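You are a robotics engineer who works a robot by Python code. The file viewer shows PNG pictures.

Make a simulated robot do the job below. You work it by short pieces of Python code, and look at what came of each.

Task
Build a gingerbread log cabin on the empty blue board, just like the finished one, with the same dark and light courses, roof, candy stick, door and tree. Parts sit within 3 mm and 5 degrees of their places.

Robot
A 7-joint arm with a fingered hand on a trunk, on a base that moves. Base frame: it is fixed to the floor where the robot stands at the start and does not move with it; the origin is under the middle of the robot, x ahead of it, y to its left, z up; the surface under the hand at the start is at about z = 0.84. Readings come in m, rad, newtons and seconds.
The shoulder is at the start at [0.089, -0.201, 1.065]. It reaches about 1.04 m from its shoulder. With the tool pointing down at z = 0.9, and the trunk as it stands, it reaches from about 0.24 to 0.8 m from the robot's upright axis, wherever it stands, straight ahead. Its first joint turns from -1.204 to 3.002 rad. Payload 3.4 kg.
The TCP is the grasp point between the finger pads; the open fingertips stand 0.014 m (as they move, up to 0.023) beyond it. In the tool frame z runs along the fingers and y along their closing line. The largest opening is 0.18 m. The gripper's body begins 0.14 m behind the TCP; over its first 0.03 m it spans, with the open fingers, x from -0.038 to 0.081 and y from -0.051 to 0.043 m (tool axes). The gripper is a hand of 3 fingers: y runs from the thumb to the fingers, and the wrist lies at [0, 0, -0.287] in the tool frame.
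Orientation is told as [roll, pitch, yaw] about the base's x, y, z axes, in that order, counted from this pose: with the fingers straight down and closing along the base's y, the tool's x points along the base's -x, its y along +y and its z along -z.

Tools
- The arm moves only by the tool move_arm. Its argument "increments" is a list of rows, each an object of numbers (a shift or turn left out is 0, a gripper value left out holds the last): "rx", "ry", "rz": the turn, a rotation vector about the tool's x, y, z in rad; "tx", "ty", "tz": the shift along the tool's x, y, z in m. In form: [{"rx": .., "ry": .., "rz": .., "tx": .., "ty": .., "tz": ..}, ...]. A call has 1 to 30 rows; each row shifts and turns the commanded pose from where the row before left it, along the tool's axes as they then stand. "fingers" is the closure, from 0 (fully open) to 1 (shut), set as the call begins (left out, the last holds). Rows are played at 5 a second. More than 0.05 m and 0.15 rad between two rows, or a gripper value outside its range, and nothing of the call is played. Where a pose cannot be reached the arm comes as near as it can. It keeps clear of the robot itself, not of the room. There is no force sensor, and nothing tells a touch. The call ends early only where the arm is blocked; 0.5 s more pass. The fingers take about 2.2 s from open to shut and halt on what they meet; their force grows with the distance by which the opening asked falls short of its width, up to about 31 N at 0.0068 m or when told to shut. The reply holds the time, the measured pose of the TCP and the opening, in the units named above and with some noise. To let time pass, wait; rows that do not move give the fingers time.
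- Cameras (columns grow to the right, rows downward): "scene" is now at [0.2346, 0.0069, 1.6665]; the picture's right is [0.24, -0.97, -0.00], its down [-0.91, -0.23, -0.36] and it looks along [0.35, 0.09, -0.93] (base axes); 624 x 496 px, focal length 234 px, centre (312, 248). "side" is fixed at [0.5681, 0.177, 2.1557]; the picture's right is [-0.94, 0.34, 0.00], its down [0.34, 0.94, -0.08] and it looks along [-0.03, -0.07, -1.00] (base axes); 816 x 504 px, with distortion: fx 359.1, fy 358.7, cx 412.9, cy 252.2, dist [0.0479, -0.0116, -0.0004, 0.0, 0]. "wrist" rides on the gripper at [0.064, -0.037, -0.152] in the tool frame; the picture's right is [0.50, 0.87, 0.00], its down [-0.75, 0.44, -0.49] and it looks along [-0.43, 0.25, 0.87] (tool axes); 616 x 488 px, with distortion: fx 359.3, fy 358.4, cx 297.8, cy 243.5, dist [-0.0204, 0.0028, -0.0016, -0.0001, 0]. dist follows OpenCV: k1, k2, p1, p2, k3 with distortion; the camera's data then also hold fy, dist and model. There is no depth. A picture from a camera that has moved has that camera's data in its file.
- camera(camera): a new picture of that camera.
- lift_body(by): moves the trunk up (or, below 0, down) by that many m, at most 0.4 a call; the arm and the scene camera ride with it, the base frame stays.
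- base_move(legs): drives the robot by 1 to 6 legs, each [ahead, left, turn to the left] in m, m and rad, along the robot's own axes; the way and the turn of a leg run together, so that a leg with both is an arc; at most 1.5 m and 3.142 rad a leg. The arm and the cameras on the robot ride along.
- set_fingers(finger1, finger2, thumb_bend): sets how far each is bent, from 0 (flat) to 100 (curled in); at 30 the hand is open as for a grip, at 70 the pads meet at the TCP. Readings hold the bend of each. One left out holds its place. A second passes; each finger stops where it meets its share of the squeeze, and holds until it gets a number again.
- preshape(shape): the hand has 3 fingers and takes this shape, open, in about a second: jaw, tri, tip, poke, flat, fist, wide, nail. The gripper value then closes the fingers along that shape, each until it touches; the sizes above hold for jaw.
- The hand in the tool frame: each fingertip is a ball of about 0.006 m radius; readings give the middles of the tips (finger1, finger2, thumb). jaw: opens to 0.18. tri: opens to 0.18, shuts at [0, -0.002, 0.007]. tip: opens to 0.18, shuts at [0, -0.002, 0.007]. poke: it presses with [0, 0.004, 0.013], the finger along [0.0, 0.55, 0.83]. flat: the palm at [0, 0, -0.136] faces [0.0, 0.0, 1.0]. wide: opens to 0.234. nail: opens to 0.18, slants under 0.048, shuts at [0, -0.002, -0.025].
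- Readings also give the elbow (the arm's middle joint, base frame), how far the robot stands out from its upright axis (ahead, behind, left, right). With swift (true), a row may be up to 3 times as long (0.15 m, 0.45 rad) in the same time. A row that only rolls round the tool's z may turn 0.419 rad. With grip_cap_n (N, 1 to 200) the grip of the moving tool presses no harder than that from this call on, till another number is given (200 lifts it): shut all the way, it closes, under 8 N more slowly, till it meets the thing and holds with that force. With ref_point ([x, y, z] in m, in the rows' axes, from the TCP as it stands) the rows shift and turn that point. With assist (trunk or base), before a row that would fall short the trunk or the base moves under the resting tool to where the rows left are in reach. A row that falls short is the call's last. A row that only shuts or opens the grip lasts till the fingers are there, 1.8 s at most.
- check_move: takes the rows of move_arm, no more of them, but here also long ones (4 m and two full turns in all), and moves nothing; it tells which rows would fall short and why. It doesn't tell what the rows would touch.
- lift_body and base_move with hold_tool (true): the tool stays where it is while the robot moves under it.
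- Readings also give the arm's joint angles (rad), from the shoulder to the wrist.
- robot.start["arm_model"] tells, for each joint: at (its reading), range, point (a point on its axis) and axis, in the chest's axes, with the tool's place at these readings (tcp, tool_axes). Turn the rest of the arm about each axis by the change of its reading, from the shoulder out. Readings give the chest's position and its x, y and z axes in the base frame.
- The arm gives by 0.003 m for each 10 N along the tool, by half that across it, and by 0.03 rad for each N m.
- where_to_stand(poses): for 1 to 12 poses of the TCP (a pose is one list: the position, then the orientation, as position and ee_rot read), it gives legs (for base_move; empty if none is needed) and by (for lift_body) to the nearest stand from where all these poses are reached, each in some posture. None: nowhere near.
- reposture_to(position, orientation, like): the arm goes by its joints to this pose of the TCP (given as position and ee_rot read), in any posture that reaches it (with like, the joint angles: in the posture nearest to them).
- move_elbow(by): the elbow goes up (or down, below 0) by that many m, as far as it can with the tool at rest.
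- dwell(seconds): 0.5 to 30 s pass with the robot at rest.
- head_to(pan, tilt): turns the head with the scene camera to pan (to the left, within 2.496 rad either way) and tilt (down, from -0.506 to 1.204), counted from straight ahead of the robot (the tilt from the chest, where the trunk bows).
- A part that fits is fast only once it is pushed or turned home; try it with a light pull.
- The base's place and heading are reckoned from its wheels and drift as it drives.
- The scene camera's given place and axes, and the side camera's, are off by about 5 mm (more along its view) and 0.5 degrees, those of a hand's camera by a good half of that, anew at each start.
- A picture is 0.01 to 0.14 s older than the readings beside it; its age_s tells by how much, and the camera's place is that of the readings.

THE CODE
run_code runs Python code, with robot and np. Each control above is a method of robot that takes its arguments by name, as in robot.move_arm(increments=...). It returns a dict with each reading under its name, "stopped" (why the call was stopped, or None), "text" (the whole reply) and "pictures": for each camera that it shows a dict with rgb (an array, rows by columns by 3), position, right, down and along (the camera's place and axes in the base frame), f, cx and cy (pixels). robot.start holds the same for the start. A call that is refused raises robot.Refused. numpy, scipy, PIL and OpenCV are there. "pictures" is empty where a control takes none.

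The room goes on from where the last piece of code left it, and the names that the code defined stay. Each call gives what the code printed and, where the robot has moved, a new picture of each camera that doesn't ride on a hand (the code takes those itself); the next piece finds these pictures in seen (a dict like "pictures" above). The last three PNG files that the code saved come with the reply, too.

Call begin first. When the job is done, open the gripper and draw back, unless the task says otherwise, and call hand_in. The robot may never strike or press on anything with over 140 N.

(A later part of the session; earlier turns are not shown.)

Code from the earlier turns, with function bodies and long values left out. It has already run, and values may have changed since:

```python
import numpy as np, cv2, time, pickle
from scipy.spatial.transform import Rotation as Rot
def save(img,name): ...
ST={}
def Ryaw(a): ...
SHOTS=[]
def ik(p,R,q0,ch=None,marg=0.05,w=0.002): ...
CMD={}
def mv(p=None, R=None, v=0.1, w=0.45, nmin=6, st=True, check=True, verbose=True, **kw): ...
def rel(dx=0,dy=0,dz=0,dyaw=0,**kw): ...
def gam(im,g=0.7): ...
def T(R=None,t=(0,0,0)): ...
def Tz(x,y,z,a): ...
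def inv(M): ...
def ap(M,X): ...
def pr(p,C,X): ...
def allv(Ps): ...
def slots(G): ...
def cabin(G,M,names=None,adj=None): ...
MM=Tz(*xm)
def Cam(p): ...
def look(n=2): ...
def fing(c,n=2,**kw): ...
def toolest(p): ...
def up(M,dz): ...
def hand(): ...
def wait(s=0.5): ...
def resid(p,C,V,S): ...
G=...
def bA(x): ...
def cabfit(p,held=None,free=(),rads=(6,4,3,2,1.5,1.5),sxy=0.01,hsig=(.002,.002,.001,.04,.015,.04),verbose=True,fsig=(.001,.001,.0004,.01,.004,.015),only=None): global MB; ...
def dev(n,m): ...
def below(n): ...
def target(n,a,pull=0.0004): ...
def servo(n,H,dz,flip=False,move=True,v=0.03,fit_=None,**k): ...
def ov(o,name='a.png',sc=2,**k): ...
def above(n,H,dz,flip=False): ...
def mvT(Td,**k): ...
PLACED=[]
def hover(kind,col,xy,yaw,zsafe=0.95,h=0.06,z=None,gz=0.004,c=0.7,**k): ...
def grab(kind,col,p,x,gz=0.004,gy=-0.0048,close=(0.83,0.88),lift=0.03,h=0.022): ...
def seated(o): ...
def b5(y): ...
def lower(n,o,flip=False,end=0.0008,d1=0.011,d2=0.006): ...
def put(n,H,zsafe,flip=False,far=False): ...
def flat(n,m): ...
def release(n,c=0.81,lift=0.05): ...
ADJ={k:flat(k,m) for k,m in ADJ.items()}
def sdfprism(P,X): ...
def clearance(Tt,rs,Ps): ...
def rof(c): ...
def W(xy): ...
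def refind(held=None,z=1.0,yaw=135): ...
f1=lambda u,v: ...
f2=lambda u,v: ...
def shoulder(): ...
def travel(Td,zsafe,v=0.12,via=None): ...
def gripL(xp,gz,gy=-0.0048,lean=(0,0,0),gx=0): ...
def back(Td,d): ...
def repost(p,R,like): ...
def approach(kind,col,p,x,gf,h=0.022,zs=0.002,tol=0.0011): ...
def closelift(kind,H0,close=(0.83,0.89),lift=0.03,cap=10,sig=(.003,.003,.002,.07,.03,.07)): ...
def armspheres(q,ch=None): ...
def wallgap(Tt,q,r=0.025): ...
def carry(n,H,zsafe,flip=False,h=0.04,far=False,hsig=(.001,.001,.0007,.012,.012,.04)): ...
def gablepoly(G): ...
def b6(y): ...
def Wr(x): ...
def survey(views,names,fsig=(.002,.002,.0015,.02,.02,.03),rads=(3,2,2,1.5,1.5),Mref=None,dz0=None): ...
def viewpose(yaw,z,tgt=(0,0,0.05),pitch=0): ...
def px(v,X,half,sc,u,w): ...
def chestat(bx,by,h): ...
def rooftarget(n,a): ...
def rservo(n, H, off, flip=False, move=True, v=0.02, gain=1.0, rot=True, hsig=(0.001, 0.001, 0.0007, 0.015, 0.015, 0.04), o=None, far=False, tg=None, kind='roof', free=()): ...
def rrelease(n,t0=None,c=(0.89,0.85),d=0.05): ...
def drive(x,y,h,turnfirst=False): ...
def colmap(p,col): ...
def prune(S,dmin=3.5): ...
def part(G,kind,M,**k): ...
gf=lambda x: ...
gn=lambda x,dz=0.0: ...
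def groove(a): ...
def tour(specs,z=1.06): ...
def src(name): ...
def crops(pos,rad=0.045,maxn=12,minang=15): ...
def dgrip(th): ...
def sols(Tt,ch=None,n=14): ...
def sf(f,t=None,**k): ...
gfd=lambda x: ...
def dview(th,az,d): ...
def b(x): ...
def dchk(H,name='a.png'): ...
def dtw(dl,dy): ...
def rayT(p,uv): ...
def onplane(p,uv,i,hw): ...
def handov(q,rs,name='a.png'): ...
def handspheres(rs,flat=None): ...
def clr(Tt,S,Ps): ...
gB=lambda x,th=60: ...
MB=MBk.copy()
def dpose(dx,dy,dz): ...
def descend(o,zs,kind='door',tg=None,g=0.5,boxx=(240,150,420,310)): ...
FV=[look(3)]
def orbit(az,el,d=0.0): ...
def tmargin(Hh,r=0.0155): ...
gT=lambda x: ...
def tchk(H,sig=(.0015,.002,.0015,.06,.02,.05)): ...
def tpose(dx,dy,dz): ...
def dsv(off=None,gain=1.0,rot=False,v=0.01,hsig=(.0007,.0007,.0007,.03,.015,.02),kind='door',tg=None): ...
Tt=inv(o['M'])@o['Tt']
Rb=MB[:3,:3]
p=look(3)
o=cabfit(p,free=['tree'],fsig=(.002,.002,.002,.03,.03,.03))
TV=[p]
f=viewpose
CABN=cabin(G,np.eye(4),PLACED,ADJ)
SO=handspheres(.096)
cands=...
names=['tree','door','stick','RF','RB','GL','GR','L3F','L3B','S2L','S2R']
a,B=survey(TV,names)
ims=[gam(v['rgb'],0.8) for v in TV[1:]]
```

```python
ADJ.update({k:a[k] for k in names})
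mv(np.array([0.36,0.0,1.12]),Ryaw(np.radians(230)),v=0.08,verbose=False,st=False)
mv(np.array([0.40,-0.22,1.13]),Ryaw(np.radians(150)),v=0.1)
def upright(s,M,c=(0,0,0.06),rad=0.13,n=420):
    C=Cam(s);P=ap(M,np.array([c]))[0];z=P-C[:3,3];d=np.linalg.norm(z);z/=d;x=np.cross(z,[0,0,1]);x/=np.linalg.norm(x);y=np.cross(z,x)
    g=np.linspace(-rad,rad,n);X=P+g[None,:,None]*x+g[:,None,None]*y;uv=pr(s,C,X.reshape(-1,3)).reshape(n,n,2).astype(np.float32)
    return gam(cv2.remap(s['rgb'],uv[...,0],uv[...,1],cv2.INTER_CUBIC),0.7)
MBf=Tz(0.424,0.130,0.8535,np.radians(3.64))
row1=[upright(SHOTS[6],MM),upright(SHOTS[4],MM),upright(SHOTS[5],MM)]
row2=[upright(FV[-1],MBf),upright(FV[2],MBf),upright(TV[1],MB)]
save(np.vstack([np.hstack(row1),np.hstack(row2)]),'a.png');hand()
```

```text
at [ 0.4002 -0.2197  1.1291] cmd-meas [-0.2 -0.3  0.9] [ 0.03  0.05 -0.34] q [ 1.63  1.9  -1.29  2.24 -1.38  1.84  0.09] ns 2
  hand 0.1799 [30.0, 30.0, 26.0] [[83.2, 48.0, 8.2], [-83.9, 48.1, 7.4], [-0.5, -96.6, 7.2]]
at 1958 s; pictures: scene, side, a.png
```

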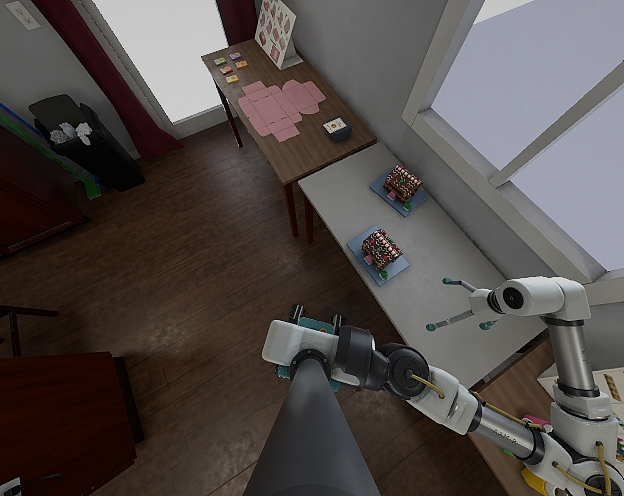

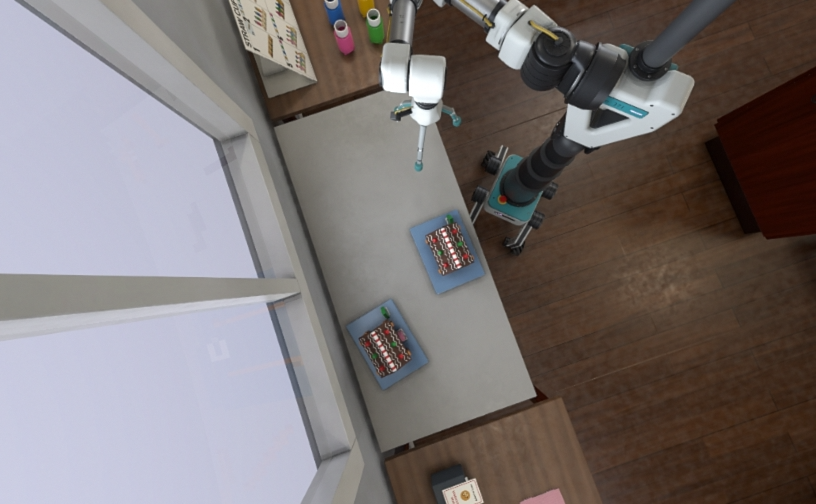

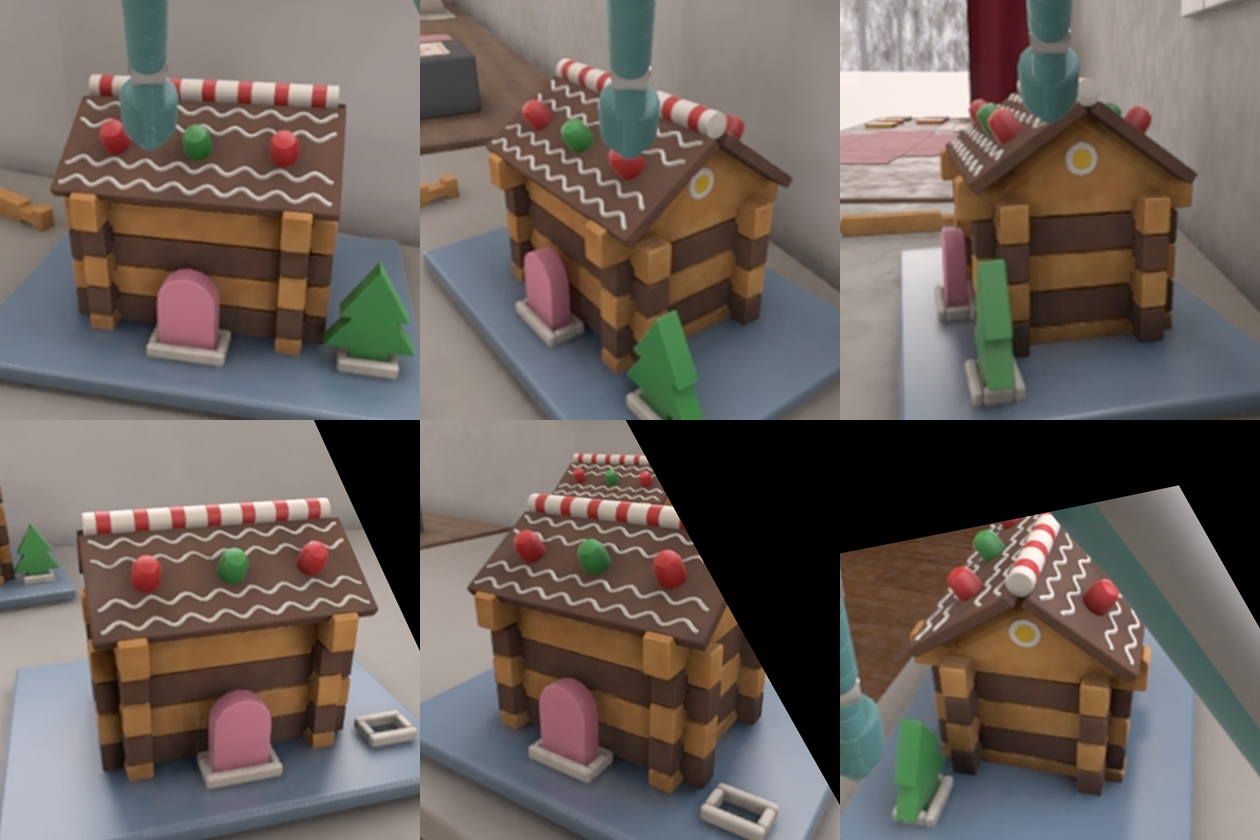

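```python
def flatroof(s,M,n,adj=None,k=4000):
    Tm=M@(slots(G)[n][1] if adj is None else adj[n]);gx=np.arange(-0.08,0.08,1/k);gy=np.arange(-0.038,0.038,1/k)
    P=part(G,'roof',np.eye(4))[0];zt=allv([P])[:,2].max() if False else G['tr']/2
    X=np.stack(np.broadcast_arrays(gx[None,:],-gy[:,None],zt+0.0005),-1);uv=pr(s,Cam(s),ap(Tm,X.reshape(-1,3))).reshape(len(gy),len(gx),2).astype(np.float32)
    return gam(cv2.remap(s['rgb'],uv[...,0],uv[...,1],cv2.INTER_CUBIC),0.7)
print(np.round(slots(G)['RF'][1],3),np.round(slots(G)['RB'][1],3))
L=[]
for i,s in enumerate(SHOTS[:60]):
    try: C=Cam(s)
    except Exception: continue
    for n in ('RF','RB'):
        Tm=MM@slots(G)[n][1];d=C[:3,3]-Tm[:3,3];c=abs(d@Tm[:3,2])/np.linalg.norm(d)*np.sign(d@Tm[:3,2])*np.sign(Tm[2,2]);X=ap(inv(C),Tm[None,:3,3])[0]
        if X[2]>0 and abs(X[0]/X[2])<0.6 and abs(X[1]/X[2])<0.6 and c>0.3: L.append((n,round(c/np.linalg.norm(d),2),i))
L.sort(reverse=True);print(L)
bf=[t[2] for t in L if t[0]=='RF'][:2];bb=[t[2] for t in L if t[0]=='RB'][:2]
rows=[np.hstack([flatroof(SHOTS[i],MM,'RF') for i in bf]),np.hstack([flatroof(FV[-1],MBf,'RF',ADJ),flatroof(TV[-1],MB,'RF',ADJ)])]
save(np.vstack(rows),'a.png')
if len(bb)==2: save(np.vstack([np.hstack([flatroof(SHOTS[i],MM,'RB') for i in bb]),np.hstack([flatroof(TV[4],MB,'RB',ADJ),flatroof(TV[5],MB,'RB',ADJ)])]),'b.png')
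```

```text
[[ 0.    -0.819 -0.574 -0.029]
 [ 1.     0.     0.     0.   ]
 [ 0.    -0.574  0.819  0.104]
 [ 0.     0.     0.     1.   ]] [[ 0.    -0.819  0.574  0.029]
 [ 1.     0.     0.     0.   ]
 [ 0.     0.574  0.819  0.104]
 [ 0.     0.     0.     1.   ]]
[('RF', np.float64(2.74), 6), ('RF', np.float64(2.21), 1), ('RF', np.float64(1.89), 2), ('RF', np.float64(1.8), 3), ('RF', np.float64(1.78), 4)]
at 1958 s; pictures: a.png
```

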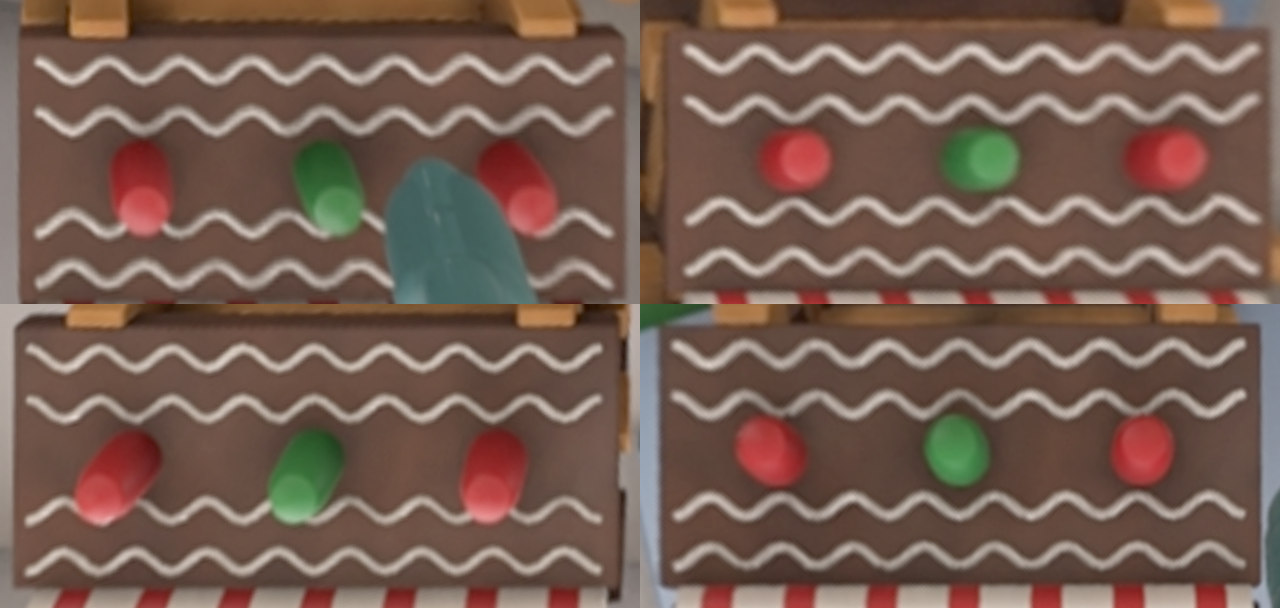

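Request:
hand_in()

```text
Handed in.
```

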